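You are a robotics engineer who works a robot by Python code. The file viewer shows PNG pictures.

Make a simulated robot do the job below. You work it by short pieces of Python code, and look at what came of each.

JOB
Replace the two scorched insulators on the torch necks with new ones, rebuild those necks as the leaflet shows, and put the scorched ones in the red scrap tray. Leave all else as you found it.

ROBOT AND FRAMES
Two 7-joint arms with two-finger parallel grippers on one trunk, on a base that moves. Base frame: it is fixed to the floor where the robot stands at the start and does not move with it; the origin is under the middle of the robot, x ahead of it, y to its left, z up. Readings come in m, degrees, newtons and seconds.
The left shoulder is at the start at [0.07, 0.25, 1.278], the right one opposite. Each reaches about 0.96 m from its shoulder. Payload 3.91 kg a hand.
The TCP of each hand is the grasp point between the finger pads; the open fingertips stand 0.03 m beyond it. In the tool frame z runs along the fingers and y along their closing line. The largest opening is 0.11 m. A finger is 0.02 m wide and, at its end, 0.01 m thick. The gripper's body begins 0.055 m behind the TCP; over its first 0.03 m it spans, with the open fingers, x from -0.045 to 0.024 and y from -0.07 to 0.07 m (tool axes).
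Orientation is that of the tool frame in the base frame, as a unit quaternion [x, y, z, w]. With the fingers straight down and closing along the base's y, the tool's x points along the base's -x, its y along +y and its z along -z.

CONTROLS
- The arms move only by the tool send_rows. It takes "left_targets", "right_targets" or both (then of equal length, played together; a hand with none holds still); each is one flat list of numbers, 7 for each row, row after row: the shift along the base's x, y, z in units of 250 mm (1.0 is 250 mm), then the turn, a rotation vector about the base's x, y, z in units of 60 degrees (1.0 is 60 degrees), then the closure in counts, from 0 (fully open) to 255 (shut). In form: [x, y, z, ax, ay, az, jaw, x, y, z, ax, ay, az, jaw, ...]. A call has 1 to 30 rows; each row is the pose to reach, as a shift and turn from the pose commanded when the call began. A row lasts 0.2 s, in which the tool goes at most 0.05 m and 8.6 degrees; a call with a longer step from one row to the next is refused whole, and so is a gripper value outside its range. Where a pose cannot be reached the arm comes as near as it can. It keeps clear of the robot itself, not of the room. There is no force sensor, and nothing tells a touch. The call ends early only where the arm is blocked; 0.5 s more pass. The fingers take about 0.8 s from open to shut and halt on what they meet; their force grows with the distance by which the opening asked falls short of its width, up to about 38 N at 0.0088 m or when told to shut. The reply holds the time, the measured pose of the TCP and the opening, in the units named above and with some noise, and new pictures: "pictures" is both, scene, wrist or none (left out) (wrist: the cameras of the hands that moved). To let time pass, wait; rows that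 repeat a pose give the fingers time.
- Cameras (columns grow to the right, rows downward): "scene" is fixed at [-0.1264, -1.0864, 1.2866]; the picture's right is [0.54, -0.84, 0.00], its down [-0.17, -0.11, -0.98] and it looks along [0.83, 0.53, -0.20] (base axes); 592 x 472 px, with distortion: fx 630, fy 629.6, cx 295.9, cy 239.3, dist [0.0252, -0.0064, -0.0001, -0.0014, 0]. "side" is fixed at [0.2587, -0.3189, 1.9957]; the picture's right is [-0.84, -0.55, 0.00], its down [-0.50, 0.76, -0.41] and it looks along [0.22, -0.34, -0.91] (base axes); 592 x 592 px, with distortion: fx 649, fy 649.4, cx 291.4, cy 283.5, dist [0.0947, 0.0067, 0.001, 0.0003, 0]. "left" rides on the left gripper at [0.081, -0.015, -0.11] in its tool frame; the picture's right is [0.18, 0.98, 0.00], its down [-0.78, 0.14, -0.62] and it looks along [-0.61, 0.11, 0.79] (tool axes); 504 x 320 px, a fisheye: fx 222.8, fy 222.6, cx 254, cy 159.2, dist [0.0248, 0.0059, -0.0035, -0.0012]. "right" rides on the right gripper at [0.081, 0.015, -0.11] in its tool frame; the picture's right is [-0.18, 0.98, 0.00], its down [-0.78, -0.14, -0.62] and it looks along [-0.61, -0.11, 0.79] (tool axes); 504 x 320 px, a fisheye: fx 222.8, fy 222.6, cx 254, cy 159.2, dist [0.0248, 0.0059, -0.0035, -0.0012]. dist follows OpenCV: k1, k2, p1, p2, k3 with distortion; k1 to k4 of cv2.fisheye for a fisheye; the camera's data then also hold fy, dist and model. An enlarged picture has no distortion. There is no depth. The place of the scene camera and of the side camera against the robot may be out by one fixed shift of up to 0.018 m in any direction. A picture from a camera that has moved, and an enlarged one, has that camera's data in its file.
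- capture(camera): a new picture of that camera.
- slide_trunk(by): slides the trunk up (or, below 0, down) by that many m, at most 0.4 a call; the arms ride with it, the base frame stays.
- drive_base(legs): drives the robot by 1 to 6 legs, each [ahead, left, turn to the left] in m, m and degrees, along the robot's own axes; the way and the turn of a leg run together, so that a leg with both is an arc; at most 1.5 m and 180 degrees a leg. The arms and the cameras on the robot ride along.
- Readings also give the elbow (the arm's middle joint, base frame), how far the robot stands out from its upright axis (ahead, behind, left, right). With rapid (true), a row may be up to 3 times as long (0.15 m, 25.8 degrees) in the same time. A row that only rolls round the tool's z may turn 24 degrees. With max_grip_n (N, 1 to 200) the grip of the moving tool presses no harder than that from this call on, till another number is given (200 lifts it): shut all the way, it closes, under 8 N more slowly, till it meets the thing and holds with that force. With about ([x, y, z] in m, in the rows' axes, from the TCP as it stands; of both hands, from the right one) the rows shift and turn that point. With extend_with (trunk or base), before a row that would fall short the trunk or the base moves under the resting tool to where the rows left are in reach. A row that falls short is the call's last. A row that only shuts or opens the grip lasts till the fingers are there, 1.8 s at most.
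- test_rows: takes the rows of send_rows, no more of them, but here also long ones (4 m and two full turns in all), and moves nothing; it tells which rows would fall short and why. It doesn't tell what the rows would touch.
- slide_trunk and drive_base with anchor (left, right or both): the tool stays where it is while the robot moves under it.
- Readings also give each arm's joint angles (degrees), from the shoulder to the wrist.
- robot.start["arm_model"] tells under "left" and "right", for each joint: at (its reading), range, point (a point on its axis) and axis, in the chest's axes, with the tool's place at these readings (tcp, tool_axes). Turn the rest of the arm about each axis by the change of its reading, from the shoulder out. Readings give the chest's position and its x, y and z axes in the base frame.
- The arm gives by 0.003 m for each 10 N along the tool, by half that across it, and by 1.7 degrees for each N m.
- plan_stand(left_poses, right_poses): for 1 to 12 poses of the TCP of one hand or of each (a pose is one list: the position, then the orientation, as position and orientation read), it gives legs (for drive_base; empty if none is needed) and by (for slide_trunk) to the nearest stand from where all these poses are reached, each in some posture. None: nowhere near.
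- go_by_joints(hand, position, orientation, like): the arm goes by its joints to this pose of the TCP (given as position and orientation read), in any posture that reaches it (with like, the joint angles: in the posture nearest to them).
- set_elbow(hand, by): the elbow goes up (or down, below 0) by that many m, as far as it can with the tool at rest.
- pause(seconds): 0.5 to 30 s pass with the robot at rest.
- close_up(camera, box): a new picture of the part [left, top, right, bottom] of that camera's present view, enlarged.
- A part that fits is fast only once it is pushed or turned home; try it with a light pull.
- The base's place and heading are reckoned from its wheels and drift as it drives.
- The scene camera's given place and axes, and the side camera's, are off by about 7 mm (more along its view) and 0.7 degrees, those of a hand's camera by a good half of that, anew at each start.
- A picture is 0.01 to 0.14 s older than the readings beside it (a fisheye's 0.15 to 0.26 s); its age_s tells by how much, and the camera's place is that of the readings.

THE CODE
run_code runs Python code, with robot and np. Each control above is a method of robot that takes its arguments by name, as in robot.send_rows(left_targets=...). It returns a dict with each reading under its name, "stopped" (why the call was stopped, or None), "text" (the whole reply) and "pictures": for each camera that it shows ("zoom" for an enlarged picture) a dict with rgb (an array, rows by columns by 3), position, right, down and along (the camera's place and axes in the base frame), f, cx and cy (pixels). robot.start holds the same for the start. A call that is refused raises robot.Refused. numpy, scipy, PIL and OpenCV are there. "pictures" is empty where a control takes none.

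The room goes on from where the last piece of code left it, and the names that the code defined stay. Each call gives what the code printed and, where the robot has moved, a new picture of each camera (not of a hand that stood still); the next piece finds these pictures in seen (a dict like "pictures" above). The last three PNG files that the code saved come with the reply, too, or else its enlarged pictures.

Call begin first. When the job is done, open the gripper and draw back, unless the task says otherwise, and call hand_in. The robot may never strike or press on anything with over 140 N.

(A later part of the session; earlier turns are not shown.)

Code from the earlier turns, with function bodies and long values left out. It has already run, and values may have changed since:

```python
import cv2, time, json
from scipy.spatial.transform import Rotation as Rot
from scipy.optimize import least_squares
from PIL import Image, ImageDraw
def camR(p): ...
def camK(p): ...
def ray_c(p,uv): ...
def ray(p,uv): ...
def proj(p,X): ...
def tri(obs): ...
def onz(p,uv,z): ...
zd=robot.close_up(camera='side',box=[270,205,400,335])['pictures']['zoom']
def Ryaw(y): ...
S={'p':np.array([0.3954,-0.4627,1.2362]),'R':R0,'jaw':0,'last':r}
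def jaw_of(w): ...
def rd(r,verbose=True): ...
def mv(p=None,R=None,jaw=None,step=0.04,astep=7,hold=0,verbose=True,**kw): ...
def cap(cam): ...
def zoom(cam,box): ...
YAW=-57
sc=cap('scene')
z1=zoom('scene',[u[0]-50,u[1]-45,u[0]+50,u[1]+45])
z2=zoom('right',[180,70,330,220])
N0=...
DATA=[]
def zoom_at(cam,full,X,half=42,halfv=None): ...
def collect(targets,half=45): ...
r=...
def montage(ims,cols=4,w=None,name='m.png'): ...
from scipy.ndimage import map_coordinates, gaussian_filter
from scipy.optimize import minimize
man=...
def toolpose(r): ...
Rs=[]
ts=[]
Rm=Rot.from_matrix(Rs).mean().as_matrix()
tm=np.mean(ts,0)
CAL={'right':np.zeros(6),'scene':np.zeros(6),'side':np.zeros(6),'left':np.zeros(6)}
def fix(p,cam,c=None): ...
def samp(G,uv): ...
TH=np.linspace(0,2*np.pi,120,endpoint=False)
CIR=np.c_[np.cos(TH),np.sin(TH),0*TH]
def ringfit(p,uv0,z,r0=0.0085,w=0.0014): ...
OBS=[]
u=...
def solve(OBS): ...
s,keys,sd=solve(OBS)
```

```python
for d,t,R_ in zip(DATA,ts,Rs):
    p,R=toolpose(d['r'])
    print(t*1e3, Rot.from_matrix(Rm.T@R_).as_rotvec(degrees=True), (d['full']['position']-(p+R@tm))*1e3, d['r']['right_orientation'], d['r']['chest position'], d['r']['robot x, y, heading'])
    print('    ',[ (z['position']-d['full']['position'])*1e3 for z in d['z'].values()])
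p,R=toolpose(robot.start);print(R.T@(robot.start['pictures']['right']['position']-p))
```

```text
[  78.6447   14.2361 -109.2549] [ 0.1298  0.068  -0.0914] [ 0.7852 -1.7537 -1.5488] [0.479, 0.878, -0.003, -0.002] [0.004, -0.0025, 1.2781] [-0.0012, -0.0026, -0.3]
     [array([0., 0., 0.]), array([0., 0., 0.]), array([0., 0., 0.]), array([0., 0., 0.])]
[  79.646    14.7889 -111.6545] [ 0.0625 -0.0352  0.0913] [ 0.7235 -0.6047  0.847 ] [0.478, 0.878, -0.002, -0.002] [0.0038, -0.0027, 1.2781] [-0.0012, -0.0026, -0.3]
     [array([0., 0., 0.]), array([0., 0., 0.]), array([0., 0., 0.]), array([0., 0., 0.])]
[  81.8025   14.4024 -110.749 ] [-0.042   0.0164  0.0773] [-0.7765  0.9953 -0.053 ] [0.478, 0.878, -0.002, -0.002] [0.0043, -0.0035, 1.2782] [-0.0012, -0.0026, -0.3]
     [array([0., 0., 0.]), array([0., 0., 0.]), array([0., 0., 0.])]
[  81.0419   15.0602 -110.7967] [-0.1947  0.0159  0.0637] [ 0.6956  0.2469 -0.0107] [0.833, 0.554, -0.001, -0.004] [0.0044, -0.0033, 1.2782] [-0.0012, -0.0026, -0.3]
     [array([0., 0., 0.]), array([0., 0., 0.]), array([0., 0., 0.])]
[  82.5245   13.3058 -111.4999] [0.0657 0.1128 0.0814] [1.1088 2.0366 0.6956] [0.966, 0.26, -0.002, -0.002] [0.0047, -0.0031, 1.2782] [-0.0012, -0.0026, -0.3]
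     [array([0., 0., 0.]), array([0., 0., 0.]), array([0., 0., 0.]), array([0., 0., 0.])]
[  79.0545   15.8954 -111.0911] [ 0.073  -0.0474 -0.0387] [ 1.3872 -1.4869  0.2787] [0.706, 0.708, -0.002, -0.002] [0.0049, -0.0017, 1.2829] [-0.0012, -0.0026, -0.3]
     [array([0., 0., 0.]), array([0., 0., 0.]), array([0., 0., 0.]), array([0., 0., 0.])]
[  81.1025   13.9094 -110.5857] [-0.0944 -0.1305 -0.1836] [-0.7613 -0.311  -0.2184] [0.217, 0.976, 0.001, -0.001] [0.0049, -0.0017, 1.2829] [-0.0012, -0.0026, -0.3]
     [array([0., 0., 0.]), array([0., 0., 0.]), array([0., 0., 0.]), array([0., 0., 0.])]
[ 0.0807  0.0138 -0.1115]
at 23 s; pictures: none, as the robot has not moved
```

```python
def from_tcp(p,r,usepos=True,userot=True):
    P,R=toolpose(r);q=dict(p)
    if usepos: q['position']=P+R@np.array([0.081,0.015,-0.11])
    if userot: q['right'],q['down'],q['along']=(R@Rm).T
    return q
for up,ur in [(0,0),(1,0),(0,1),(1,1)]:
    O2=[(from_tcp(p,DATA[i]['r'],up,ur),k,u) for (i,_),(p,k,u) in zip(man,OBS)]
    s,keys,sd=solve(O2);print(up,ur,s.x[:6],np.sqrt(np.mean(np.linalg.norm(s.fun[:-6].reshape(-1,3),axis=1)**2))*0.15);print(s.x[6:].reshape(-1,3))
for i in range(4):
    r=robot.pause(seconds=1);c=cap('right');print(r['right_position'],r['right_orientation'],c['position'],c['along'],c['right'])
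```

```text
0 0 [ 0.0033 -0.0012  0.0082 -0.0032 -0.0123  0.0025] 0.4690871784450741
[[ 0.4324 -0.7811  1.0867]
 [ 0.4813 -0.6716  1.0861]
 [ 0.4569 -0.7265  1.086 ]
 [ 0.4079 -0.8367  1.0855]]
1 0 [ 0.0016  0.0091 -0.0083 -0.0156 -0.0081  0.0012] 0.984403019858048
[[ 0.4318 -0.7809  1.1068]
 [ 0.4803 -0.6713  1.1045]
 [ 0.456  -0.7264  1.1053]
 [ 0.4078 -0.8356  1.1076]]
0 1 [ 0.0034  0.0087  0.0007  0.0153 -0.0114 -0.0011] 0.677851142468217
[[ 0.4327 -0.7811  1.096 ]
 [ 0.4812 -0.6712  1.0972]
 [ 0.457  -0.7261  1.0964]
 [ 0.408  -0.8376  1.0927]]
1 1 [ 0.0017  0.0114 -0.0065  0.0024 -0.0073 -0.0025] 0.9289819265015319
[[ 0.432  -0.7809  1.1041]
 [ 0.4801 -0.6709  1.1035]
 [ 0.4561 -0.726   1.1037]
 [ 0.4079 -0.8364  1.1032]]
[0.4894, -0.6884, 1.1723] [0.217, 0.976, 0.001, -0.001] [ 0.422  -0.6416  1.2831] [ 0.4997 -0.3566 -0.7893] [ 0.5788  0.8155 -0.002 ]
[0.4894, -0.6884, 1.1723] [0.217, 0.976, 0.001, -0.001] [ 0.422  -0.6416  1.2831] [ 0.4997 -0.3566 -0.7893] [ 0.5788  0.8155 -0.002 ]
[0.4894, -0.6884, 1.1723] [0.217, 0.976, 0.001, -0.001] [ 0.422  -0.6416  1.2831] [ 0.4997 -0.3566 -0.7893] [ 0.5788  0.8155 -0.002 ]
[0.4894, -0.6884, 1.1723] [0.217, 0.976, 0.001, -0.001] [ 0.422  -0.6416  1.2831] [ 0.4997 -0.3566 -0.7893] [ 0.5788  0.8154 -0.002 ]
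at 27 s; pictures: scene, side
```

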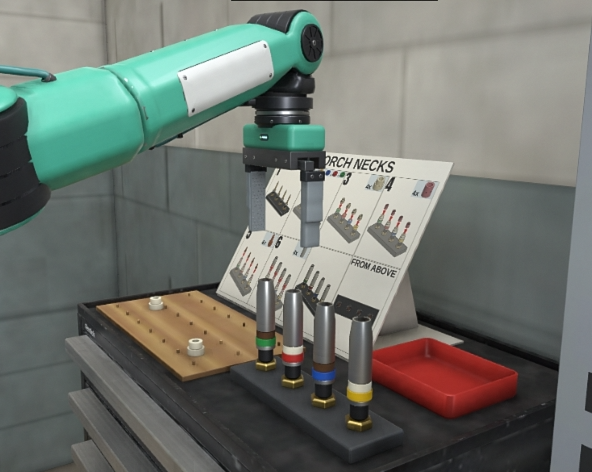

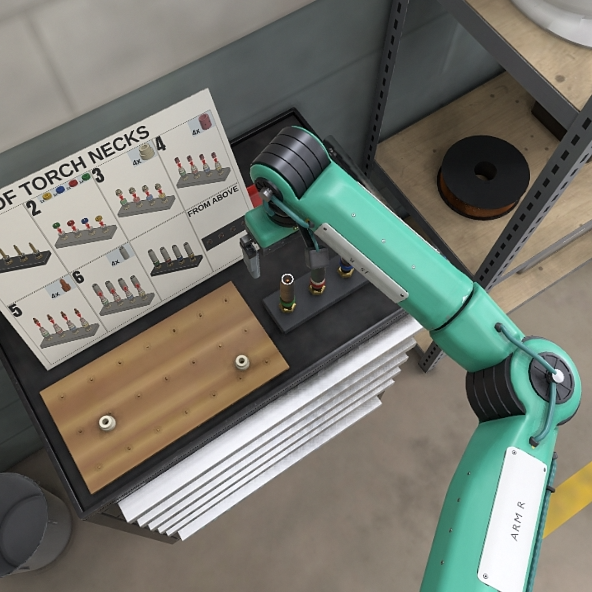

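```python
sd_full=cap('side')
print(onz(sd_full,(241,361),0.98),onz(sd_full,(106,423),0.98))
B0={'i1':onz(sd_full,(241,361),0.98)+[-0.003,-0.01,0],'i2':onz(sd_full,(106,423),0.98)+[-0.003,-0.01,0]}
mv([0.52,-0.58,1.16],Ryaw(-57))
BD=[]
for p,y in [([0.53,-0.56,1.08],-57),([0.56,-0.47,1.08],-57),([0.60,-0.38,1.08],-57),([0.58,-0.42,1.08],-110),([0.54,-0.54,1.08],-110)]:
    r=mv(p,Ryaw(y))
    if r['stopped']:break
    d=collect(B0);d['wide']=zoom('right',[150,0,360,160]);BD.append(d);print(list(d['z']),r['right_joint angles'],r['right_elbow'])
montage([d['wide'] for d in BD],cols=3,name='m.png')
montage([d['scene'] for d in DATA if 'scene' in d],cols=4,w=296,name='m2.png')
```

```text
[ 0.5001 -0.538   0.98  ] [ 0.6177 -0.3434  0.98  ]
t 28.5 pos [ 0.5189 -0.5792  1.1618] err mm [-1.1  0.8  1.8] rot err [-0.05  0.16 -0.23] open 0.11 stopped None
t 29.6 pos [ 0.5282 -0.5587  1.0817] err mm [-1.8  1.3  1.7] rot err [ 0.11  0.2  -0.13] open 0.11 stopped None
['i1'] [44.1, 73.8, -35.4, 95.4, -100.8, 100.5, -108.1] [0.1664, -0.6296, 1.2117]
t 31.1 pos [ 0.5599 -0.469   1.0817] err mm [-0.1  1.   1.7] rot err [ 0.11  0.2  -0.13] open 0.11 stopped None
['i1', 'i2'] [49.6, 63.5, -38.3, 98.8, -105.1, 106.1, -97.7] [0.2221, -0.6014, 1.1752]
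t 32.6 pos [ 0.5991 -0.3802  1.082 ] err mm [-0.9 -0.2  2. ] rot err [ 0.11  0.2  -0.13] open 0.11 stopped None
['i1', 'i2'] [63.9, 55.6, -54.7, 97.1, -103.2, 104.5, -87.5] [0.2904, -0.5718, 1.1852]
t 35.0 pos [ 0.5781 -0.4192  1.0816] err mm [-1.9  0.8  1.6] rot err [ 0.09  0.07 -0.36] open 0.11 stopped None
['i1', 'i2'] [59.7, 60.6, -50.3, 98.9, -102.6, 104.3, -38.0] [0.257, -0.591, 1.1879]
t 36.7 pos [ 0.5363 -0.5397  1.0826] err mm [-3.7  0.3  2.6] rot err [ 0.35  0.1  -0.11] open 0.11 stopped None
['i1'] [54.8, 74.1, -47.7, 95.9, -98.1, 98.8, -52.2] [0.1787, -0.6321, 1.2194]
at 37 s; pictures: scene, right, side, m.png, m2.png
```

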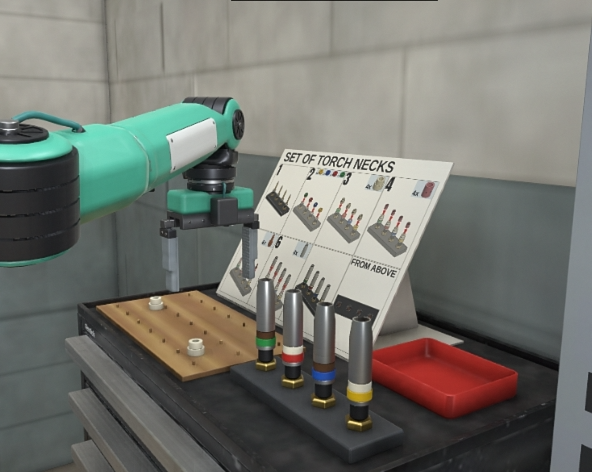

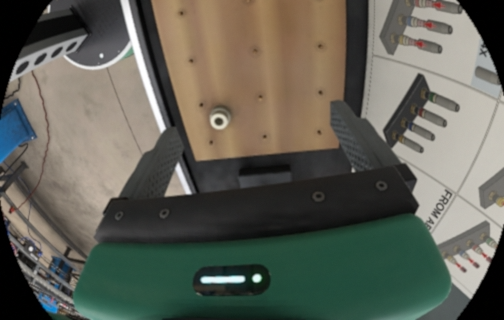

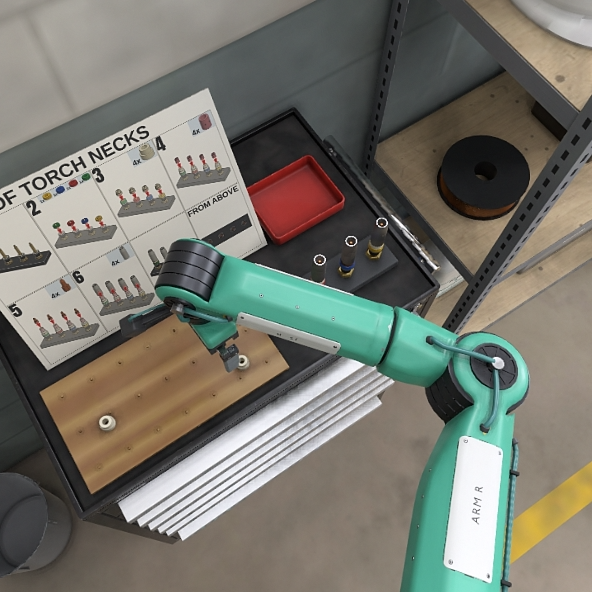

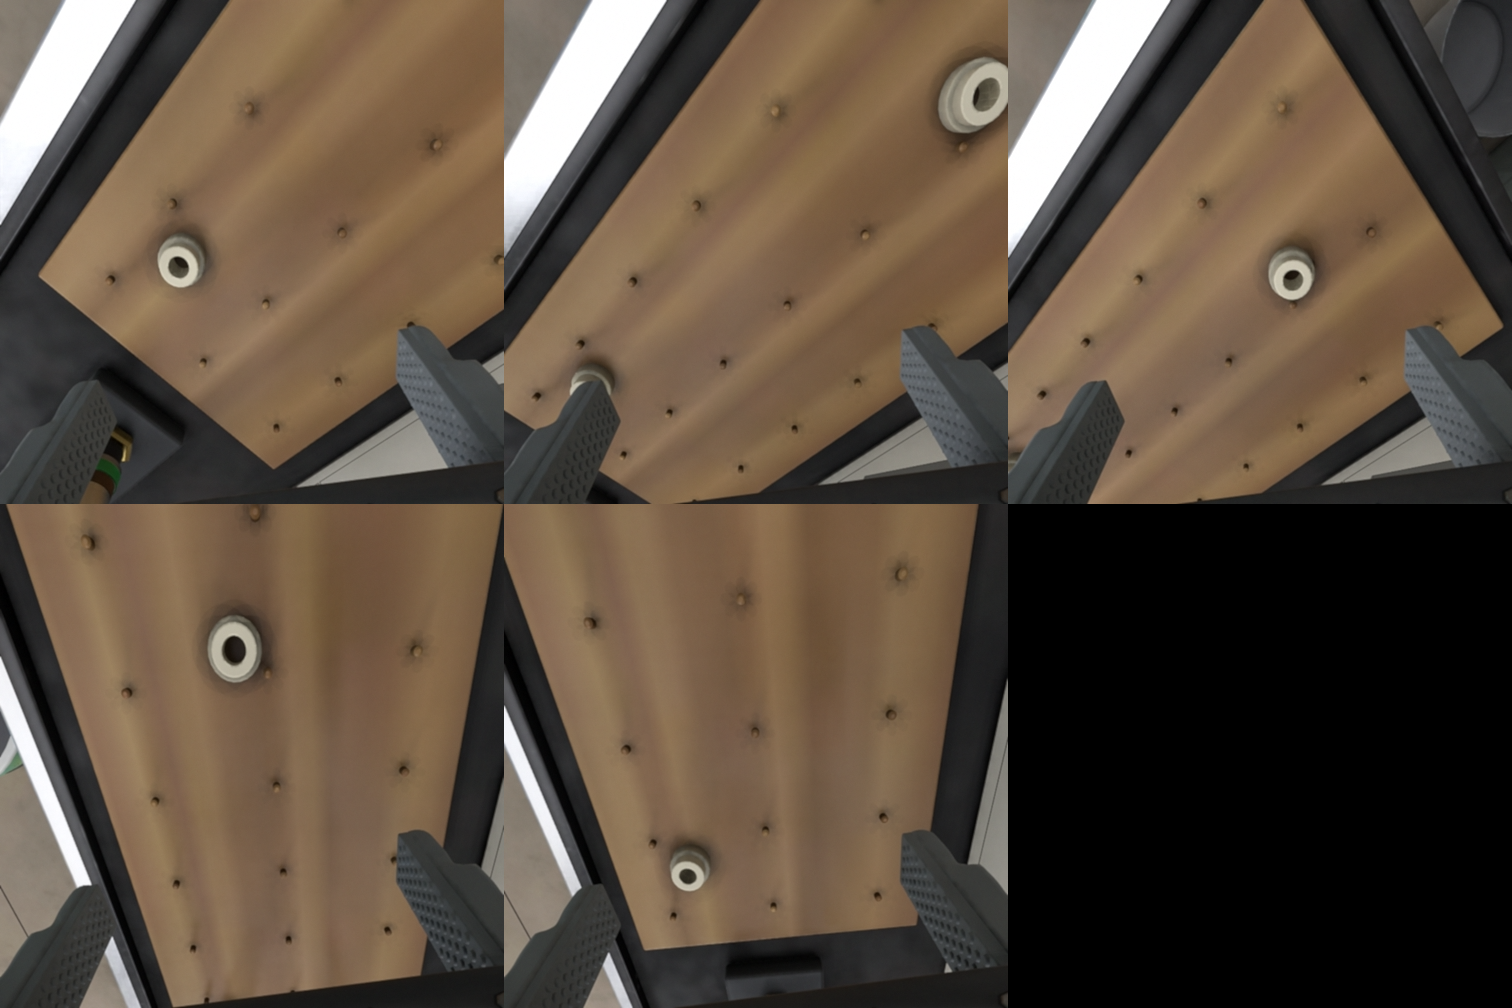

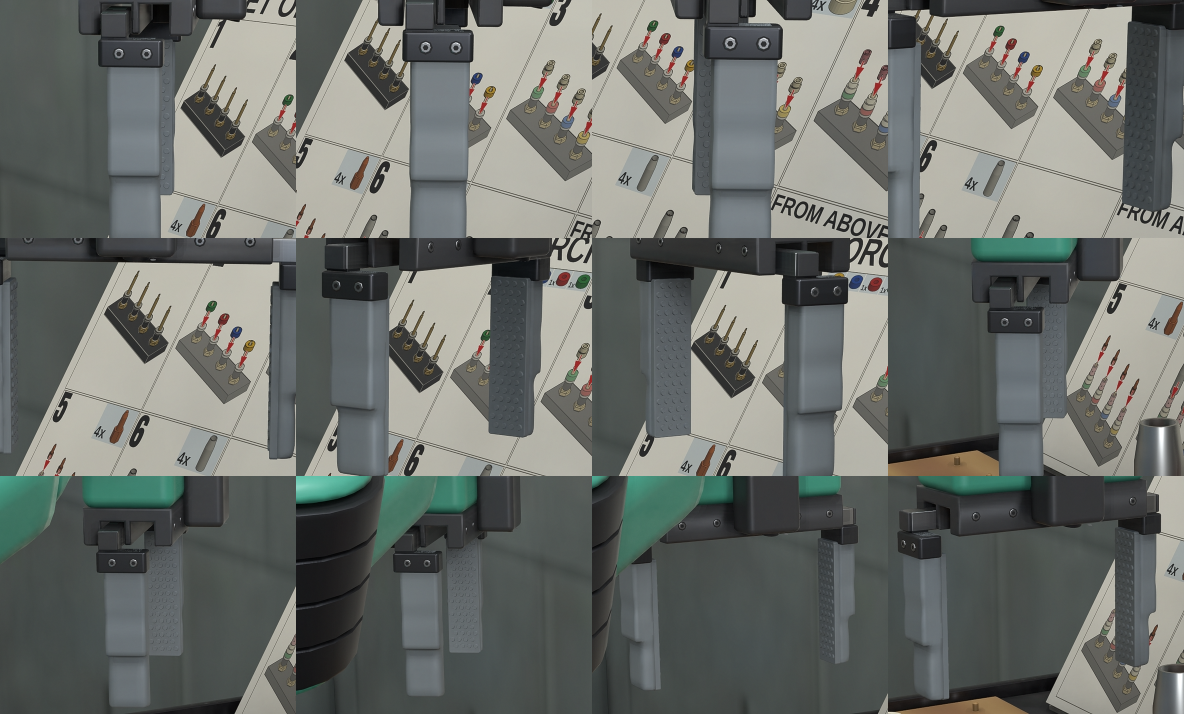

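```python
mv([0.52,-0.56,1.16],Ryaw(-57))
r=robot.set_elbow(hand='right',by=0.12);print(r['text'])
scf=cap('scene');sdf=cap('side')
SZ={'gr':zoom('scene',[235,270,335,350]),'by':zoom('scene',[290,290,390,370]),'i1':zoom('scene',[150,310,250,390]),'i2':zoom('scene',[95,275,195,355])}
montage(list(SZ.values()),cols=2,name='m.png')
montage([d['z'][k] for d in BD for k in d['z']],cols=4,w=252,name='m2.png')
```

```text
t 39.2 pos [ 0.5174 -0.5594  1.1641] err mm [-2.6  0.6  4.1] rot err [ 0.46 -0.12 -0.13] open 0.11 stopped None
time: 42.2
left_position: [0.5014, -0.0121, 1.233]
left_orientation: [0.0, 1.0, 0.001, 0.0]
left_opening: 0.1098
left_joint angles: [106.0, 18.1, -87.2, 101.5, -73.7, 94.4, -95.6]
left_elbow: [0.4419, 0.3552, 1.393]
right_position: [0.5172, -0.5593, 1.1637]
right_orientation: [0.475, 0.88, 0.0, 0.001]
right_opening: 0.11
right_joint angles: [142.3, 75.5, -142.0, 96.4, -79.0, 88.0, -108.1]
right_elbow: [0.1502, -0.6332, 1.3603]
trunk travel left (down, up): [-0.718, 0.222]
robot x, y, heading: [-0.0012, -0.0026, -0.3]
stands out: [0.583, 0.29, 0.414, 0.709]
chest position: [0.0043, -0.0024, 1.2851]
chest axes: [[1.0, 0.0, -0.0034], [0.0, 1.0, 0.0018], [0.0034, -0.0018, 1.0]]
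at 42 s; pictures: scene, right, side, m.png, m2.png
```

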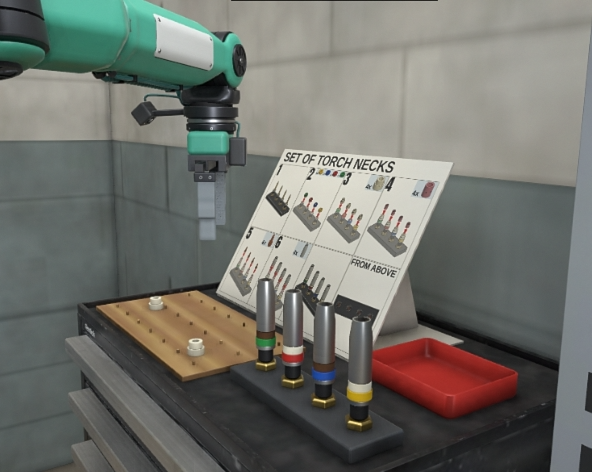

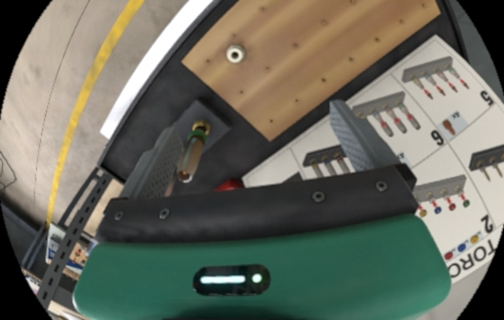

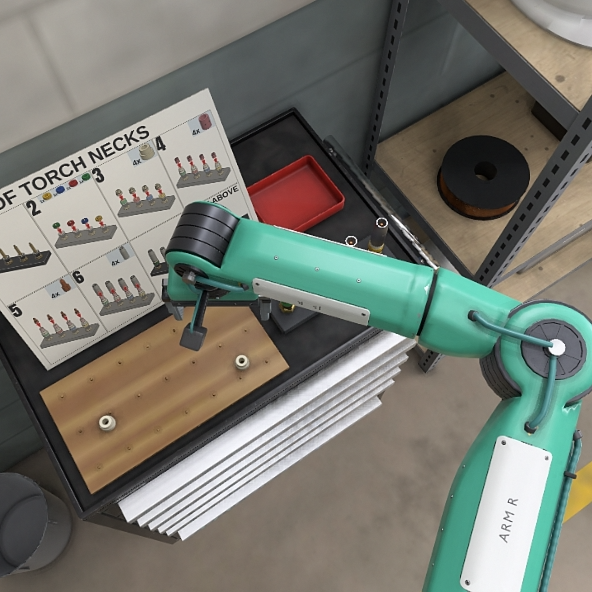

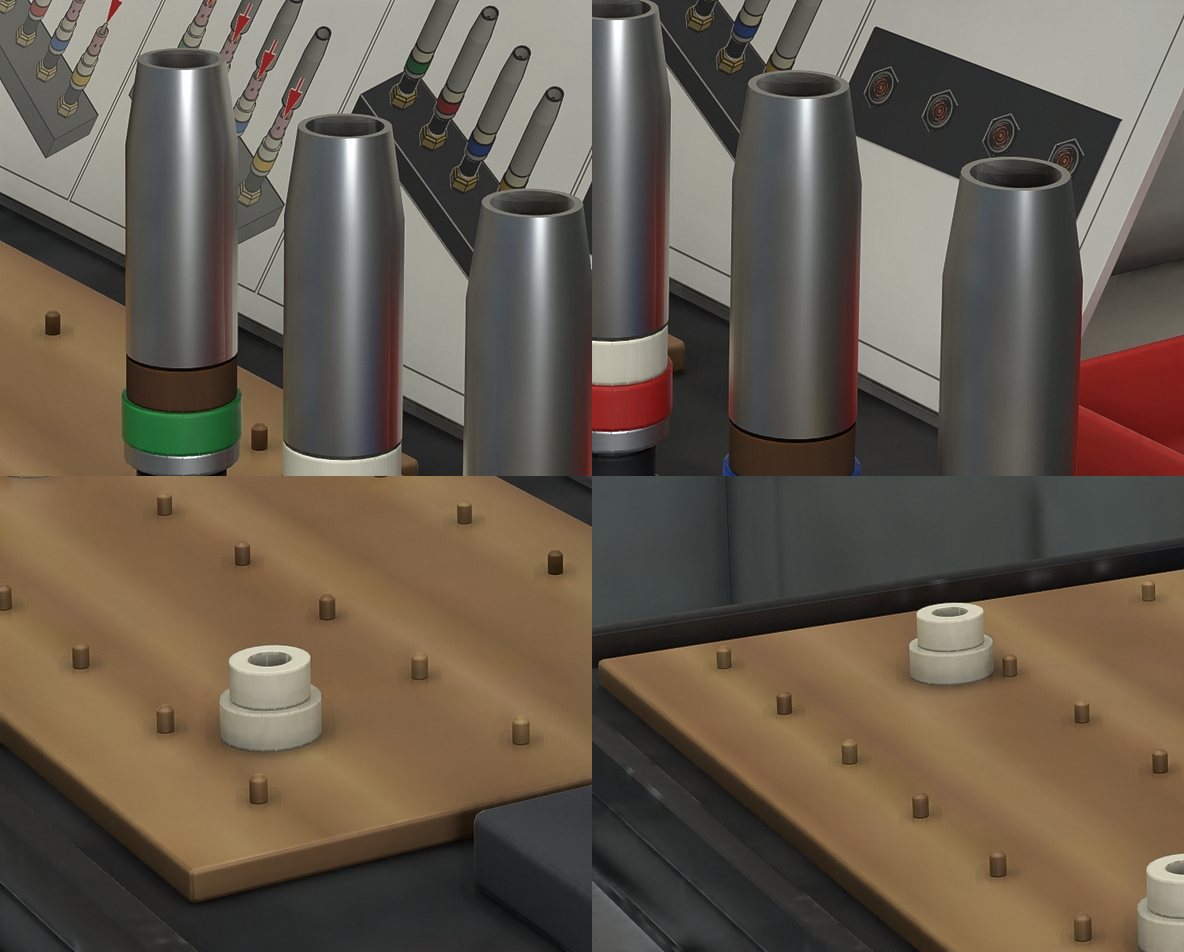

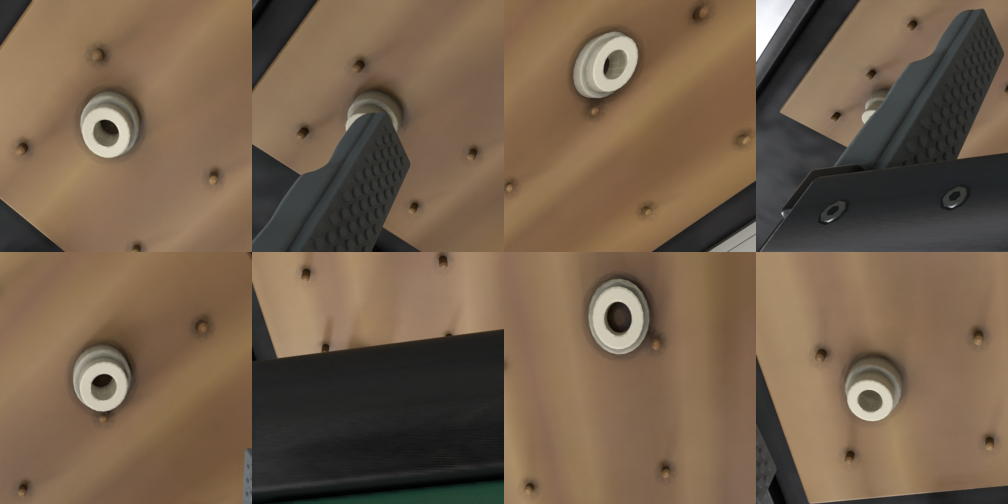

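```python
def edgefit(p,uv0,z,radii,signs,w=0.0003,chan=None):
    G=gaussian_filter(p['rgb'].astype(float).mean(2),0.8);X0=onz(p,uv0,z)
    def f(v):
        X=X0+[v[0]/1e3,v[1]/1e3,0];t=0
        for rr,sg in zip(v[2:]/1e3,signs): t+=sg*np.mean(samp(G,proj(p,X+(rr-w)*CIR))-samp(G,proj(p,X+(rr+w)*CIR)))
        return -t
    n=2+len(radii);x0=np.r_[0,0,np.array(radii)*1e3]
    o=minimize(f,x0,method='Nelder-Mead',options={'initial_simplex':x0+np.vstack([np.zeros(n),np.eye(n)*.3])})
    return proj(p,X0+[o.x[0]/1e3,o.x[1]/1e3,0])[0],o.x[2:],-o.fun
OB=[]  # cam, pose index, pic, key, uv, sigma px
for (i,_),(p,k,u) in zip(man,OBS): OB.append(('right',i,p,k,u,0.7))
for i,k,uv in [(7,'i1',(106,132)),(8,'i2',(111,64)),(9,'i2',(103,135)),(10,'i2',(114,65)),(11,'i1',(114,149))]:
    p=DATA[i]['z'][k];u,rr,q=edgefit(p,np.array(uv)*2,0.98,[0.0045,0.0098],[-1,1]);print(i,k,u,rr,q);OB.append(('right',i,p,k,u,0.7))
for n,k,uv in [('gr','g',(181,59)),('gr','r',(345,126.5)),('gr','b',(531,203)),('by','b',(211,84)),('by','y',(424,173.5))]:
    u,rr,q=edgefit(SZ[n],uv,1.087,[0.0081],[-1]);print(k,u,rr,q);OB.append(('scene',None,SZ[n],k,u,1.0))
for k,uv in [('i1',(270,182)),('i2',(358,135))]:
    u,rr,q=edgefit(SZ[k],uv,0.98,[0.0045],[-1]);print(k,u,rr,q);OB.append(('scene',None,SZ[k],k,u,1.0))
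for k,uv in [('g',(79,337)),('r',(227,249)),('b',(370,163)),('y',(510,80))]:
    u,rr,q=ringfit(zd,uv,1.087);print(k,u,rr,q);OB.append(('side',None,zd,k,u,0.7))
for k,c in [('i1',(241,361)),('i2',(106,423))]:
    p=zoom('side',[c[0]-49,c[1]-49,c[0]+49,c[1]+49]);u,rr,q=edgefit(p,proj(p,onz(sd_full,c,0.98))[0],0.98,[0.0045,0.0098],[-1,1]);print(k,u,rr,q);OB.append(('side',None,p,k,u,0.7));SZ['sd'+k]=p
scr={0:[(119,53),(147,53)],1:[(130,47),(160,47)],2:[(138,43),(172,43)],5:[(44,48),(67,49)],6:[(223,54),(245,53)],7:[(118,84),(140,84)],8:[(111,87),(132,87)],9:[(112,87),(131,87)]}
def screwfit(p,uv,rad):
    G=gaussian_filter(p['rgb'].astype(float).mean(2),0.7)
    f=lambda v:-(np.mean(samp(G,v[:2]+CIR[:,:2]*[v[2],v[3]]))-np.mean(samp(G,v[:2]+CIR[:,:2]*[v[2]*.35,v[3]*.35]))*.5-np.mean(samp(G,v[:2]+CIR[:,:2]*[v[2]*1.7,v[3]*1.7]))*.5)
    x0=np.r_[uv,rad,rad];o=minimize(f,x0,method='Nelder-Mead',options={'initial_simplex':x0+np.vstack([np.zeros(4),np.eye(4)*1.])});return o.x
SC=[];tiles=[]
for i,uvs in scr.items():
    p=DATA[i]['scene']
    for j,uv in enumerate(uvs):
        v=screwfit(p,np.array(uv)*2.,6.5);SC.append((i,p,j,v[:2]));print(i,j,v)
for cam,i,p,k,u,sg in OB:
    im=Image.fromarray(p['rgb']).crop((int(u[0])-60,int(u[1])-60,int(u[0])+60,int(u[1])+60));dr=ImageDraw.Draw(im);c=u-np.floor(u)+60
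    dr.line([c[0]-50,c[1],c[0]+50,c[1]],fill='lime');dr.line([c[0],c[1]-50,c[0],c[1]+50],fill='lime');tiles.append(np.array(im))
montage(tiles,cols=10)
```

```text
7 i1 [211.7489 266.3162] [5.1255 9.5152] 170.46769620424234
8 i2 [222.007  129.4088] [5.111  9.5617] 139.32321430186704
9 i2 [206.7958 270.3879] [5.1311 9.5445] 164.44429376492974
10 i2 [227.6345 133.4258] [5.1059 9.4605] 175.2421622128216
11 i1 [227.6318 297.6765] [5.1445 9.5283] 155.2931970566324
g [182.3917  58.4979] [7.3633] 19.624182725647373
r [344.5231 125.4675] [7.5353] 38.4539598024265
b [531.6193 202.3821] [7.4785] 31.551873492917988
b [205.9485  83.9236] [7.5055] 32.13869072916197
y [423.0333 173.0525] [7.5204] 45.27155241722633
i1 [269.1847 182.5927] [4.963] 49.64072292805765
i2 [357.4606 135.5624] [4.9143] 35.61769947951786
g [ 78.8847 336.6935] 8.290510295978084 285.55144122511035
r [226.2432 248.7704] 8.277822816041756 272.3814938842024
b [369.5334 163.1977] 8.284185286842284 275.3038156404384
y [509.083   79.9171] 8.279168613830091 279.005501956156
i1 [298.3231 293.0304] [4.9831 9.2114] 156.0734250389043
i2 [289.5986 288.0053] [4.9884 9.2392] 158.47942951115022
0 0 [237.6786 106.3119   6.771    7.6881]
0 1 [292.8882 106.764    6.5777   7.7747]
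1 0 [258.9989  93.6053   7.0835   8.4994]
1 1 [319.6666  94.2459   7.0099   8.3486]
2 0 [276.2463  85.5379   7.7616   9.1455]
2 1 [343.      86.2229   7.6898   9.2288]
5 0 [89.5743 88.6114  4.8097  0.9739]
5 1 [133.5343  92.       4.189    0.    ]
6 0 [444.8872 107.5405   6.1898   7.7986]
6 1 [489.9001 105.4739   6.1082   7.7376]
7 0 [233.1513 167.5638   5.7814   6.58  ]
7 1 [280.0772 168.003    5.8627   6.4299]
8 0 [223.5031 172.9363   5.5031   6.0103]
8 1 [266.4252 173.2781   5.4548   5.9237]
9 0 [222.2321 173.7661   5.0133   5.5034]
9 1 [261.5561 174.2337   4.9876   5.4473]
at 42 s; pictures: m.png
```

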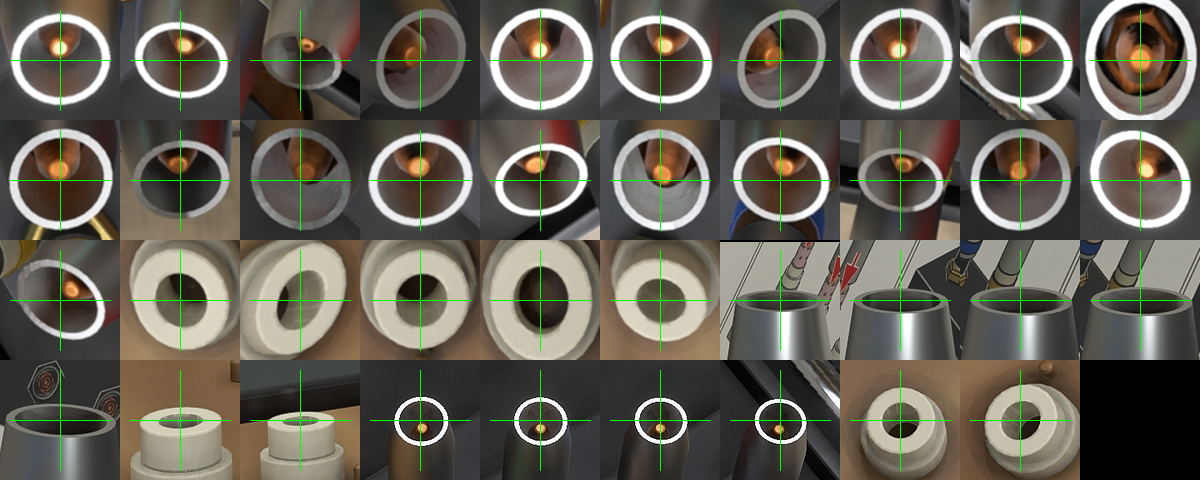

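```python
tN=np.array([0.081,0.015,-0.11])
keys=['g','r','b','y','i1','i2'];NP=len(DATA)
SCg=[s for s in SC if s[0]!=5]
Rmn=Rm
def unpack(v):
    return v[0:6],v[6:12],v[12:18],v[18:36].reshape(6,3),v[36:40],v[40:40+6*NP].reshape(NP,6)
def truetool(i,dv):
    f=DATA[i]['full'];R=camR(f)@Rmn.T;P=f['position']-R@tN
    return P+dv[:3],Rot.from_rotvec(dv[3:]).as_matrix()@R
def setcam(p,P,R,c):
    q=dict(p);q['position']=P+R@tN;q['right'],q['down'],q['along']=(R@Rmn).T;return fix(q,'right',c)
def res(v,show=False):
    cr,cs,cd,X,sw,D=unpack(v);o=[];T=[truetool(i,D[i]) for i in range(NP)]
    for cam,i,p,k,u,sg in OB:
        q=setcam(p,*T[i],cr) if cam=='right' else fix(p,cam,cs if cam=='scene' else cd)
        e=proj(q,X[keys.index(k)])[0]-u;o.append(e/sg)
        if show: print(cam,i,k,e.round(2))
    for i,p,j,u in SCg:
        Xs=T[i][0]+T[i][1]@np.array([sw[0]+(sw[1] if j==0 else -sw[1]),sw[2],sw[3]]);e=proj(fix(p,'scene',cs),Xs)[0]-u;o.append(e/0.7)
        if show: print('screw',i,j,e.round(2))
    for i in range(NP):
        P,R=toolpose(DATA[i]['r']);o+= [D[i][:3]/0.0008,D[i][3:]/0.002,(T[i][0]-P)/0.001,Rot.from_matrix(T[i][1]@R.T).as_rotvec()/0.002]
    o+=[cr[:3]/0.003,cr[3:]/0.006,cs[:3]/0.012,cs[3:]/0.012,cd[:3]/0.012,cd[3:]/0.012,(X[:4,2]-X[:4,2].mean())/0.0002,[(X[4,2]-X[5,2])/0.0002]]
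    return np.concatenate(o)
X0=np.array([[0.4813,-0.6716,1.09],[0.4569,-0.7265,1.09],[0.4324,-0.7811,1.09],[0.408,-0.8367,1.09],[0.497,-0.548,0.98],[0.614,-0.353,0.98]])
v0=np.r_[np.zeros(18),X0.ravel(),0,0.005,-0.07,-0.045,np.zeros(6*NP)]
s=least_squares(res,v0,x_scale=1e-3);res(s.x,True);sdv=np.sqrt(np.diag(np.linalg.inv(s.jac.T@s.jac)))
cr,cs,cd,X,sw,D=unpack(s.x);print(2*s.cost,len(s.fun)-len(s.x));print(cr,cs,cd,X,sw,sep='\n');print(sdv[:40]*1e3)
for i in range(NP): print(D[i][:3]*1e3,(truetool(i,D[i])[0]-DATA[i]['r']['right_position'])*1e3,np.degrees(D[i][3:]))
```

```text
right 0 g [-0.17 -0.11]
right 0 r [-0.16 -0.22]
right 0 b [0.12 0.03]
right 1 g [ 0.06 -0.1 ]
right 1 r [-0.08  0.21]
right 1 b [0.09 0.02]
right 2 r [ 0.29 -0.35]
right 2 b [ 0.01 -0.22]
right 2 y [-0.14  0.18]
right 3 r [ 0.04 -0.03]
right 3 b [0.03 0.37]
right 3 y [ 0.   -0.23]
right 4 g [-0.03 -0.39]
right 4 r [0.13 0.25]
right 4 b [-0.23  0.11]
right 5 g [0.02 0.43]
right 5 r [-0.11  0.06]
right 5 b [ 0.06 -0.45]
right 6 g [ 0.02 -0.21]
right 6 r [0.12 0.18]
right 6 b [-0.2   0.31]
right 7 i1 [0.22 0.  ]
right 8 i2 [-0.12  0.07]
right 9 i2 [0.04 0.15]
right 10 i2 [ 0.04 -0.01]
right 11 i1 [-0.02 -0.08]
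scene None g [-0.23 -0.08]
scene None r [0.44 0.28]
scene None b [0.22 0.06]
scene None b [ 0.16 -0.09]
scene None y [-0.03 -0.05]
scene None i1 [-0.1   0.09]
scene None i2 [-0.78 -0.25]
side None g [-0.03 -0.28]
side None r [-0.13  0.05]
side None b [-0.07  0.16]
side None y [0.01 0.07]
side None i1 [ 0.35 -0.03]
side None i2 [-0.16  0.02]
screw 0 0 [-0.2   0.11]
screw 0 1 [-0.07  0.22]
screw 1 0 [0.12 0.  ]
screw 1 1 [ 0.08 -0.1 ]
screw 2 0 [-0.17  0.01]
screw 2 1 [-0.22 -0.06]
screw 6 0 [ 0.15 -0.02]
screw 6 1 [ 0.01 -0.15]
screw 7 0 [0.07 0.03]
screw 7 1 [ 0.09 -0.02]
screw 8 0 [ 0.08 -0.01]
screw 8 1 [ 0.12 -0.  ]
screw 9 0 [0.04 0.04]
screw 9 1 [ 0.09 -0.06]
67.46445097686266 161
[ 0.0012  0.0041  0.0035  0.0046 -0.003   0.0011]
[ 0.0095  0.0026 -0.0028  0.0086  0.0027 -0.0077]
[ 0.0072 -0.01   -0.0003 -0.0051  0.0068  0.0012]
[[ 0.4806 -0.6712  1.0924]
 [ 0.4565 -0.726   1.0923]
 [ 0.4324 -0.7809  1.0924]
 [ 0.4084 -0.8359  1.0924]
 [ 0.4892 -0.5492  0.9877]
 [ 0.6093 -0.356   0.9877]]
[ 0.0007  0.0055 -0.0706 -0.0507]
[0.5921 1.8111 2.2629 2.6684 2.4951 2.1003 1.567  3.1477 2.9127 2.0372 2.0954 3.0099 5.4292 4.9531 2.9376 4.7402 5.2922 1.274  0.3748 0.366  2.9026 0.367
 0.3621 2.9029 0.4156 0.4153 2.9073 0.5065 0.5132 2.9092 0.4312 0.4009 2.9333 0.5178 0.5113 2.9337 0.507  0.0447 0.6336 2.8793]
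[-0.8427  0.6822  1.0029] [-0.1644 -1.4241  0.0743] [-0.0385  0.0375 -0.0412]
[-0.2237  0.6827 -0.7142] [ 0.2221 -0.4859  0.8498] [-0.0472 -0.0233  0.036 ]
[ 0.8477  0.3792 -0.2593] [-0.0151  0.6724  0.554 ] [0.0761 0.054  0.0841]
[-0.0657 -0.5917 -0.3529] [-0.1569 -0.9172  0.7229] [ 0.0899 -0.0337  0.0149]
[-0.1659 -0.2465 -0.4343] [0.5209 1.7647 0.9732] [ 0.055   0.0569 -0.0424]
[-0.6374 -0.0955 -0.8538] [ 0.1804 -1.8801  0.1281] [-0.0299 -0.0322 -0.0061]
[ 0.3821  0.4849 -0.2779] [-0.2097 -0.8284  0.443 ] [ 0.0836 -0.0325 -0.0055]
[ 0.6977  1.444  -0.0882] [ 0.2938 -0.5344 -0.0848] [ 0.0318  0.0374 -0.1144]
[-1.1356 -0.0222 -0.486 ] [ 0.1107 -0.4236  0.1596] [ 0.0213  0.0587 -0.0722]
[ 0.1515  0.2647 -0.1967] [ 0.1187 -1.0753  0.7149] [ 0.0001  0.0056 -0.0896]
[ 0.2789  0.375  -0.4346] [-0.0141 -0.7494  0.6607] [ 0.0992 -0.0716 -0.0029]
[ 0.1873  0.5503 -0.5539] [-0.0736 -0.0763  0.4896] [ 0.0245 -0.066  -0.0376]
at 42 s; pictures: none, as the robot has not moved
```

```python
CAL['right']=cr.copy();CAL['scene']=cs.copy();CAL['side']=cd.copy()
def fingerbox(P,R,w,sx=0.01):
    L=[]
    for sg in (1,-1):
        c=np.array([[sx,sg*w/2,.03],[sx,sg*(w/2+.01),.03],[-sx,sg*(w/2+.01),.03],[-sx,sg*w/2,.03],[sx,sg*w/2,.03],[sx,sg*w/2,0]])
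        L.append(P+c@R.T)
    return L
def overlay(p,lines,scale=1,col='lime'):
    im=Image.fromarray(p['rgb']);im=im.resize((im.width*scale,im.height*scale),Image.BICUBIC);dr=ImageDraw.Draw(im)
    for l in lines:
        u=(proj(p,l)+0.5)*scale-0.5;dr.line([tuple(x) for x in u],fill=col)
    return np.array(im)
ims=[]
P=np.array([0.468,-0.6191,1.1812]);R=camR(z2)@Rmn.T
ims.append(overlay(fix(z1,'scene'),fingerbox(P,R,0)))
ims.append(overlay(setcam(z2,P,R,cr),fingerbox(P,R,0)))
for i in (3,6):
    T=truetool(i,D[i]);ims.append(overlay(fix(DATA[i]['scene'],'scene'),fingerbox(*T,0.11)))
montage(ims,cols=2)
T=truetool(11,D[11]);montage([overlay(setcam(DATA[11]['wide'],*T,cr),fingerbox(*T,0.11),2)],name='m2.png')
```

```text
at 42 s; pictures: m.png, m2.png
```

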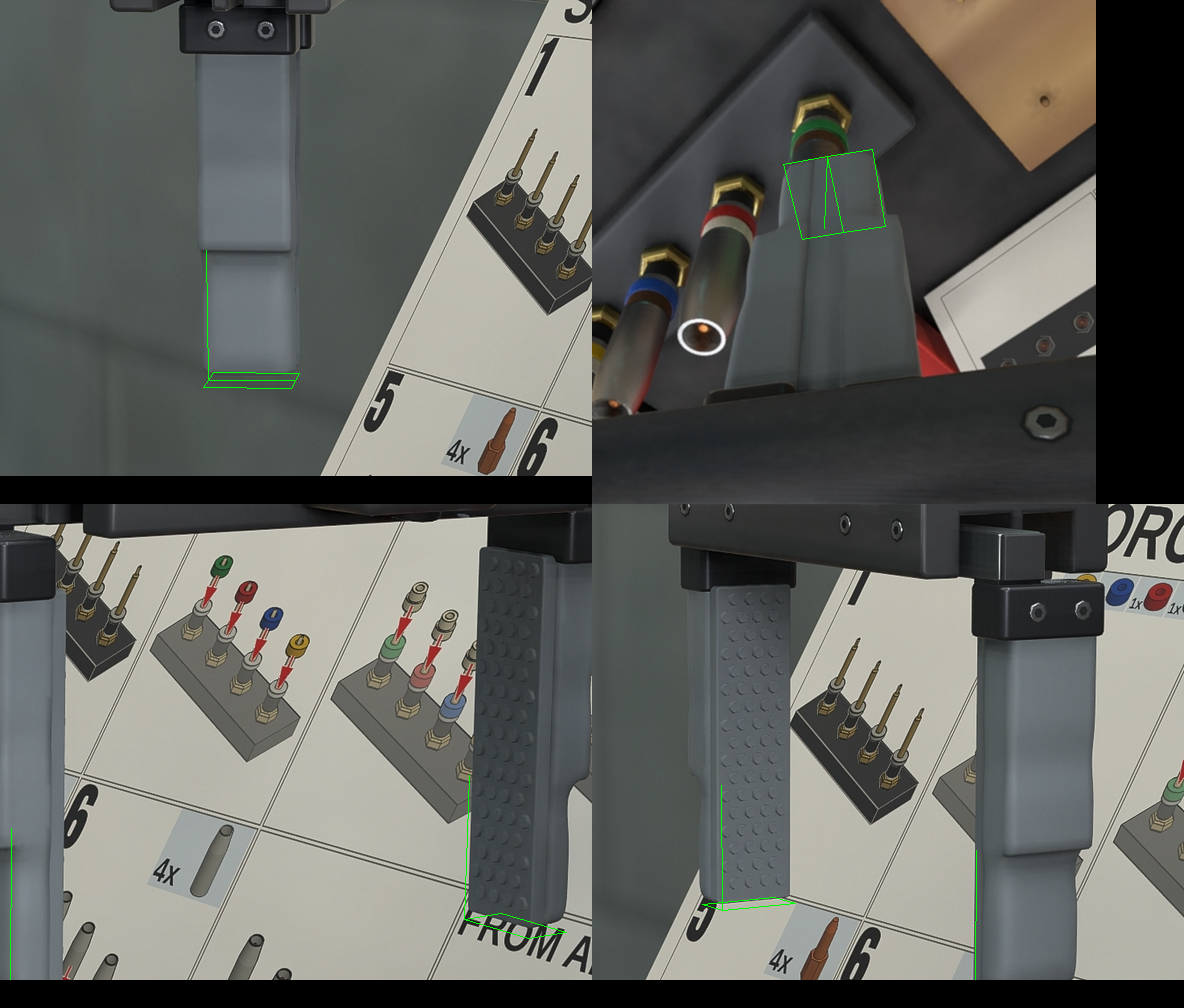

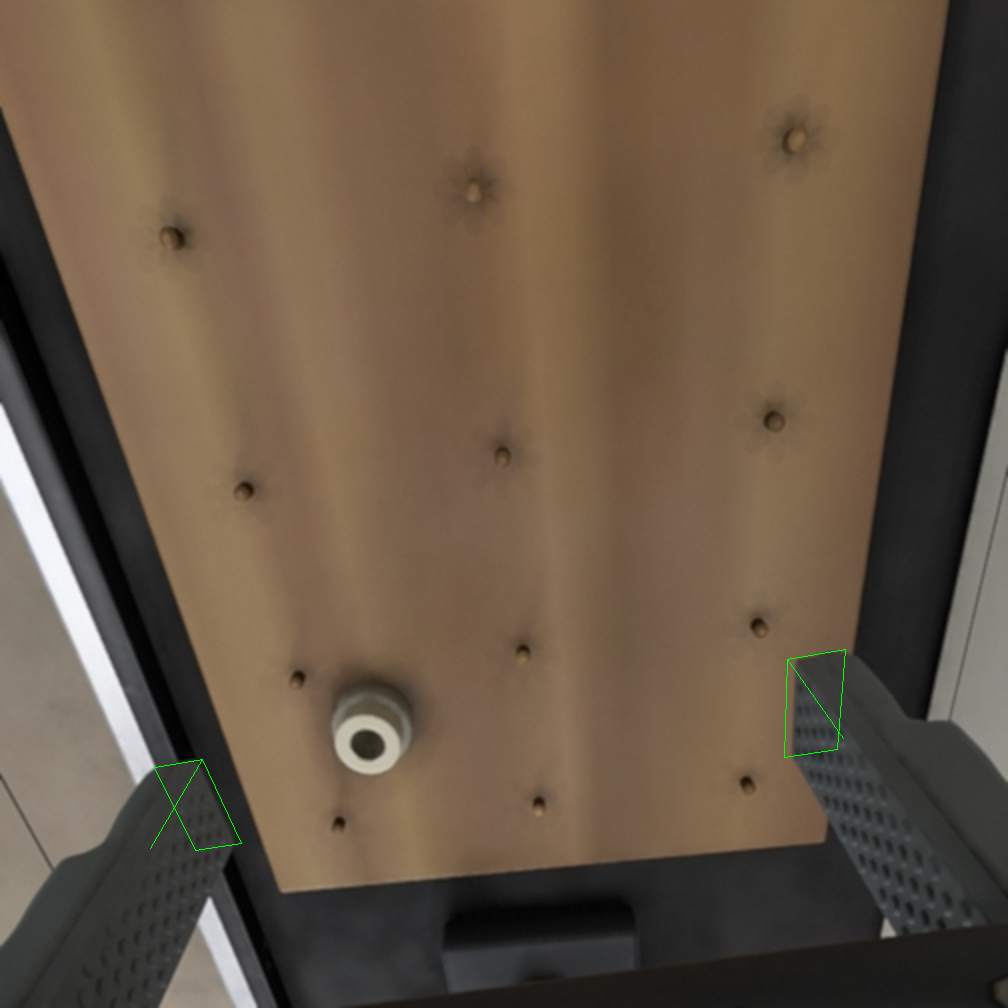

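```python
PT=dict(zip(keys,X.copy()));TIP=0.028
def on_plane_v(p,uv,C,rfront=0):
    # point on the vertical plane facing the camera, through C moved rfront toward the camera
    o,d=ray(p,uv);n=np.r_[C[:2]-o[:2],0];n/=np.linalg.norm(n);c=np.array([C[0],C[1],0])-n*rfront
    Q=o+d*((c-o)@n)/(d@n);t=np.array([n[1],-n[0],0]);return (Q-c)@t,Q[2]
p=fix(SZ['gr'],'scene');C=PT['g']
for nm,uv,rf in [('noz L',(126,300),0),('noz R',(238,300),0),('taper',(238,150),0),('noz bot',(181,368),.012),('ins bot',(181,411),.012),('ring bot',(181,456),.013),('ring L',(121,410),0),('ring R',(242,410),0),('top L',(138,59),0),('top R',(226,59),0)]: print(nm,np.array(on_plane_v(p,uv,C,rf))*1e3)
p=fix(SZ['i1'],'scene');C=PT['i1']
for nm,uv,rf in [('L',(219,240),0),('R',(322,240),0),('uL',(229,200),0),('uR',(311,200),0),('bot',(270,274),.012),('fl',(270,240),.012),('topfront',(270,195),.0095)]: print(nm,np.array(on_plane_v(p,uv,C,rf))*1e3)
# peg tops
pg={}
for n,uv in [('a0',(258,302)),('a1',(165,233)),('a2',(80,173)),('m0',(520,244)),('m1',(419,183)),('m2',(327,124)),('m3',(242,70)),('m4',(164,22))]:
    print(n,onz(p,uv,0.9755))
T=truetool(11,D[11]);q=setcam(DATA[11]['wide'],*T,cr)
for n,uv in [('a0',(169,412)),('a1',(148.5,340)),('a2',(122,245.5)),('a3',(85,119)),('m0',(269.5,402.5)),('m1',(261.5,326.5)),('m2',(251,228)),('m3',(237,96)),('k0',(374,392.5)),('k1',(380,314)),('k2',(387,210.5)),('k3',(398,70))]:
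    pg[n]=onz(q,uv,0.9755);print(n,pg[n])
for n,uv in [('a0',(258,302)),('a1',(165,233)),('m0',(520,244)),('m1',(419,183))]: print(n,np.array(on_plane_v(p,uv,pg[n]))*1e3)
print(np.array(on_plane_v(p,(249,315),pg['a0']))*1e3,np.array(on_plane_v(p,(268,315),pg['a0']))*1e3,np.array(on_plane_v(p,(258,328),pg['a0'],.002))*1e3)
```

```text
noz L [ -11.6228 1041.0165]
noz R [  11.4787 1040.8456]
taper [  11.417  1072.9633]
noz bot [  -0.2961 1030.4105]
ins bot [  -0.305 1021.201]
ring bot [  -0.314  1011.8935]
ring L [ -12.7479 1017.1829]
ring R [  12.3557 1016.959 ]
top L [  -8.9898 1092.2866]
top R [   8.9329 1092.2126]
L [-11.5688 974.5969]
R [ 11.6664 973.3469]
uL [ -9.0956 984.0656]
uR [  9.3636 983.108 ]
bot [ -0.2645 970.4362]
fl [ -0.0896 978.5151]
topfront [  0.1413 988.2517]
a0 [ 0.4565 -0.5745  0.9755]
a1 [ 0.4763 -0.529   0.9755]
a2 [ 0.4946 -0.4848  0.9755]
m0 [ 0.5156 -0.6007  0.9755]
m1 [ 0.5341 -0.5563  0.9755]
m2 [ 0.5543 -0.5107  0.9755]
m3 [ 0.5745 -0.4648  0.9755]
m4 [ 0.5936 -0.42    0.9755]
a0 [ 0.4595 -0.5718  0.9755]
a1 [ 0.479  -0.5273  0.9755]
a2 [ 0.499  -0.4823  0.9755]
a3 [ 0.5183 -0.4373  0.9755]
m0 [ 0.5178 -0.5978  0.9755]
m1 [ 0.5376 -0.5527  0.9755]
m2 [ 0.5573 -0.5077  0.9755]
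m3 [ 0.5767 -0.4633  0.9755]
k0 [ 0.5763 -0.6238  0.9755]
k1 [ 0.596  -0.5789  0.9755]
k2 [ 0.6155 -0.5336  0.9755]
k3 [ 0.6354 -0.4889  0.9755]
a0 [  0.002  973.8984]
a1 [ -0.6453 974.3256]
m0 [  0.934  974.1829]
m1 [  0.5975 973.6557]
[ -2.0076 971.0058] [  2.0957 970.7639] [ -0.1314 968.6873]
at 42 s; pictures: none, as the robot has not moved
```

```python
RT=Ryaw(YAW);EX=RT.as_matrix()[:,0];EY=RT.as_matrix()[:,1];ZB=0.9697
def meas():
    r=S['last'];return np.array(r['right_position']),Rot.from_quat(r['right_orientation'])
def goto(p,R=None,jaw=None,step=0.04,it=2,tol=0.0005,verbose=True):
    # p,R: wanted pose as read; keeps the offset between command and reading
    R=RT if R is None else R;p=np.array(p,float)
    for k in range(it+1):
        P,Q=meas();d=p-P;dr=R*Q.inv()
        if k>0 and np.abs(d).max()<tol and dr.magnitude()<np.radians(0.15):break
        if k>0 and dr.magnitude()<np.radians(0.1): dr=Rot.identity()
        r=mv(S['p']+d,dr*S['R'],jaw,step=step,hold=1,verbose=False)
        if r['stopped']:break
    P,Q=meas()
    if verbose: print('goto: at',P,'err',((P-p)*1e3).round(1),'rot',(Q*R.inv()).as_rotvec(degrees=True).round(2),'open',S['last']['right_opening'],'j',S['last']['right_joint angles'])
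    return S['last']
def rel(d,step=0.02,jaw=None,hold=1,verbose=True,**kw):
    P0,_=meas();r=mv(S['p']+np.array(d,float),None,jaw,step=step,hold=hold,verbose=False,**kw);P,Q=meas()
    if verbose: print('rel',(np.array(d)*1e3).round(2),'read',((P-P0)*1e3).round(1),'at',P,'rot',(Q*RT.inv()).as_rotvec(degrees=True).round(2),'open',r['right_opening'],r['stopped'])
    return r
S['last']=robot.pause(seconds=0.5)
SCF=fix(scf,'scene')
def snap(zc=None,wz=None,half=42):
    # scene zoom round the finger (screws included), scene zoom lower, wrist zoom round the fingertips
    r=S['last'];P,Q=meas();w=r['right_opening'];full=cap('right');R=camR(full)@Rmn.T
    R=Rot.from_matrix([R,Q.as_matrix()]).mean().as_matrix();P=0.5*(P+full['position']-R@tN)
    d={'r':r,'P':P,'R':R,'w':w}
    u=proj(SCF,P+R@[0,-w/2,-0.015])[0];d['sf']=fix(zoom('scene',[u[0]-49,u[1]-42,u[0]+49,u[1]+37]),'scene')
    u=proj(SCF,[P[0],P[1],P[2]-TIP if zc is None else zc])[0];d['sc']=fix(zoom('scene',[u[0]-49,u[1]-39,u[0]+49,u[1]+40]),'scene')
    u=proj(setcam(full,P,R,cr),[P[0],P[1],P[2]-TIP if wz is None else wz])[0];cy=max(u[1],half)
    d['wraw']=zoom('right',[u[0]-half,cy-half,u[0]+half,cy+half]);d['full']=full
    # screws -> true tool x and z
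    Xs=lambda P,j:P+R@np.array([sw[0]+(sw[1] if j==0 else -sw[1]),sw[2]+0.055-w/2,sw[3]])
    G=gaussian_filter(d['sf']['rgb'].astype(float).mean(2),0.7);u0=np.array([proj(d['sf'],Xs(P,j))[0] for j in (0,1)]);sep=abs(u0[1,0]-u0[0,0]);ra=np.array([0.1215,0.138])*sep
    def f(v): return -sum(np.mean(samp(G,u+v+CIR[:,:2]*ra))-.5*np.mean(samp(G,u+v+CIR[:,:2]*ra*.35))-.5*np.mean(samp(G,u+v+CIR[:,:2]*ra*1.7)) for u in u0)
    g=[(f(np.array([a,b])),a,b) for a in range(-14,15,2) for b in range(-14,15,2)];_,a,b=min(g)
    o=minimize(f,[a,b],method='Nelder-Mead',options={'initial_simplex':np.array([[a,b],[a+1,b],[a,b+1.]])})
    s_=least_squares(lambda v:np.mean([proj(d['sf'],Xs(P+EX*v[0]+[0,0,v[1]],j))[0] for j in (0,1)],0)-(u0.mean(0)+o.x),[0,0],x_scale=1e-3)
    d['P']=P+EX*s_.x[0]+[0,0,s_.x[1]];d['q']=-o.fun;d['wr']=setcam(d['wraw'],d['P'],R,cr)
    print('snap P',d['P'],'screw corr x,z mm',(s_.x*1e3).round(2),'q',round(d['q']),'tilt',(Rot.from_matrix(R)*RT.inv()).as_rotvec(degrees=True).round(2))
    return d
def circ(C,z,r): 
    t=np.linspace(0,2*np.pi,49);return np.c_[C[0]+r*np.cos(t),C[1]+r*np.sin(t),z+0*t]
def axis(d,z0=0.0,z1=0.08): return np.array([d['P']+d['R']@[0,0,z0],d['P']+d['R']@[0,0,z1]])
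def tf(v): return np.array([v[:2]@EX[:2],v[:2]@EY[:2]])*1e3
goto([*PT['g'][:2],1.16],jaw=jaw_of(0.045))
goto([*PT['g'][:2],1.13])
d=snap()
u,rr,q=ringfit(d['wr'],proj(d['wr'],PT['g'])[0],PT['g'][2],r0=0.0083);Xw=onz(d['wr'],u,PT['g'][2]);print('rim seen by wrist minus true',tf(Xw-PT['g']),rr,q,'tool minus rim',tf(d['P']-PT['g']),tf(d['P']-Xw))
montage([overlay(d['sc'],[axis(d),circ(PT['g'],PT['g'][2],.009)]),overlay(d['wr'],[axis(d),circ(PT['g'],PT['g'][2],.009)]+fingerbox(d['P'],d['R'],d['w']))],cols=2)
```

```text
goto: at [ 0.4809 -0.6716  1.1597] err [ 0.3 -0.4 -0.3] rot [ 0.05  0.1  -0.13] open 0.0448 j [135.0, 85.8, -127.7, 86.6, -87.5, 97.4, -123.0]
goto: at [ 0.4814 -0.6719  1.13  ] err [ 0.8 -0.7  0. ] rot [-0.05  0.16  0.28] open 0.0448 j [131.9, 86.6, -128.3, 87.3, -88.0, 93.6, -123.4]
snap P [ 0.4805 -0.6723  1.1305] screw corr x,z mm [0.47 0.13] q 172 tilt [-0.03  0.17  0.3 ]
rim seen by wrist minus true [ 0.6522 -0.0075] 8.264545129408098 345.0142160770492 tool minus rim [-0.9342 -0.6761] [-1.5865 -0.6686]
at 47 s; pictures: scene, right, side, m.png
```

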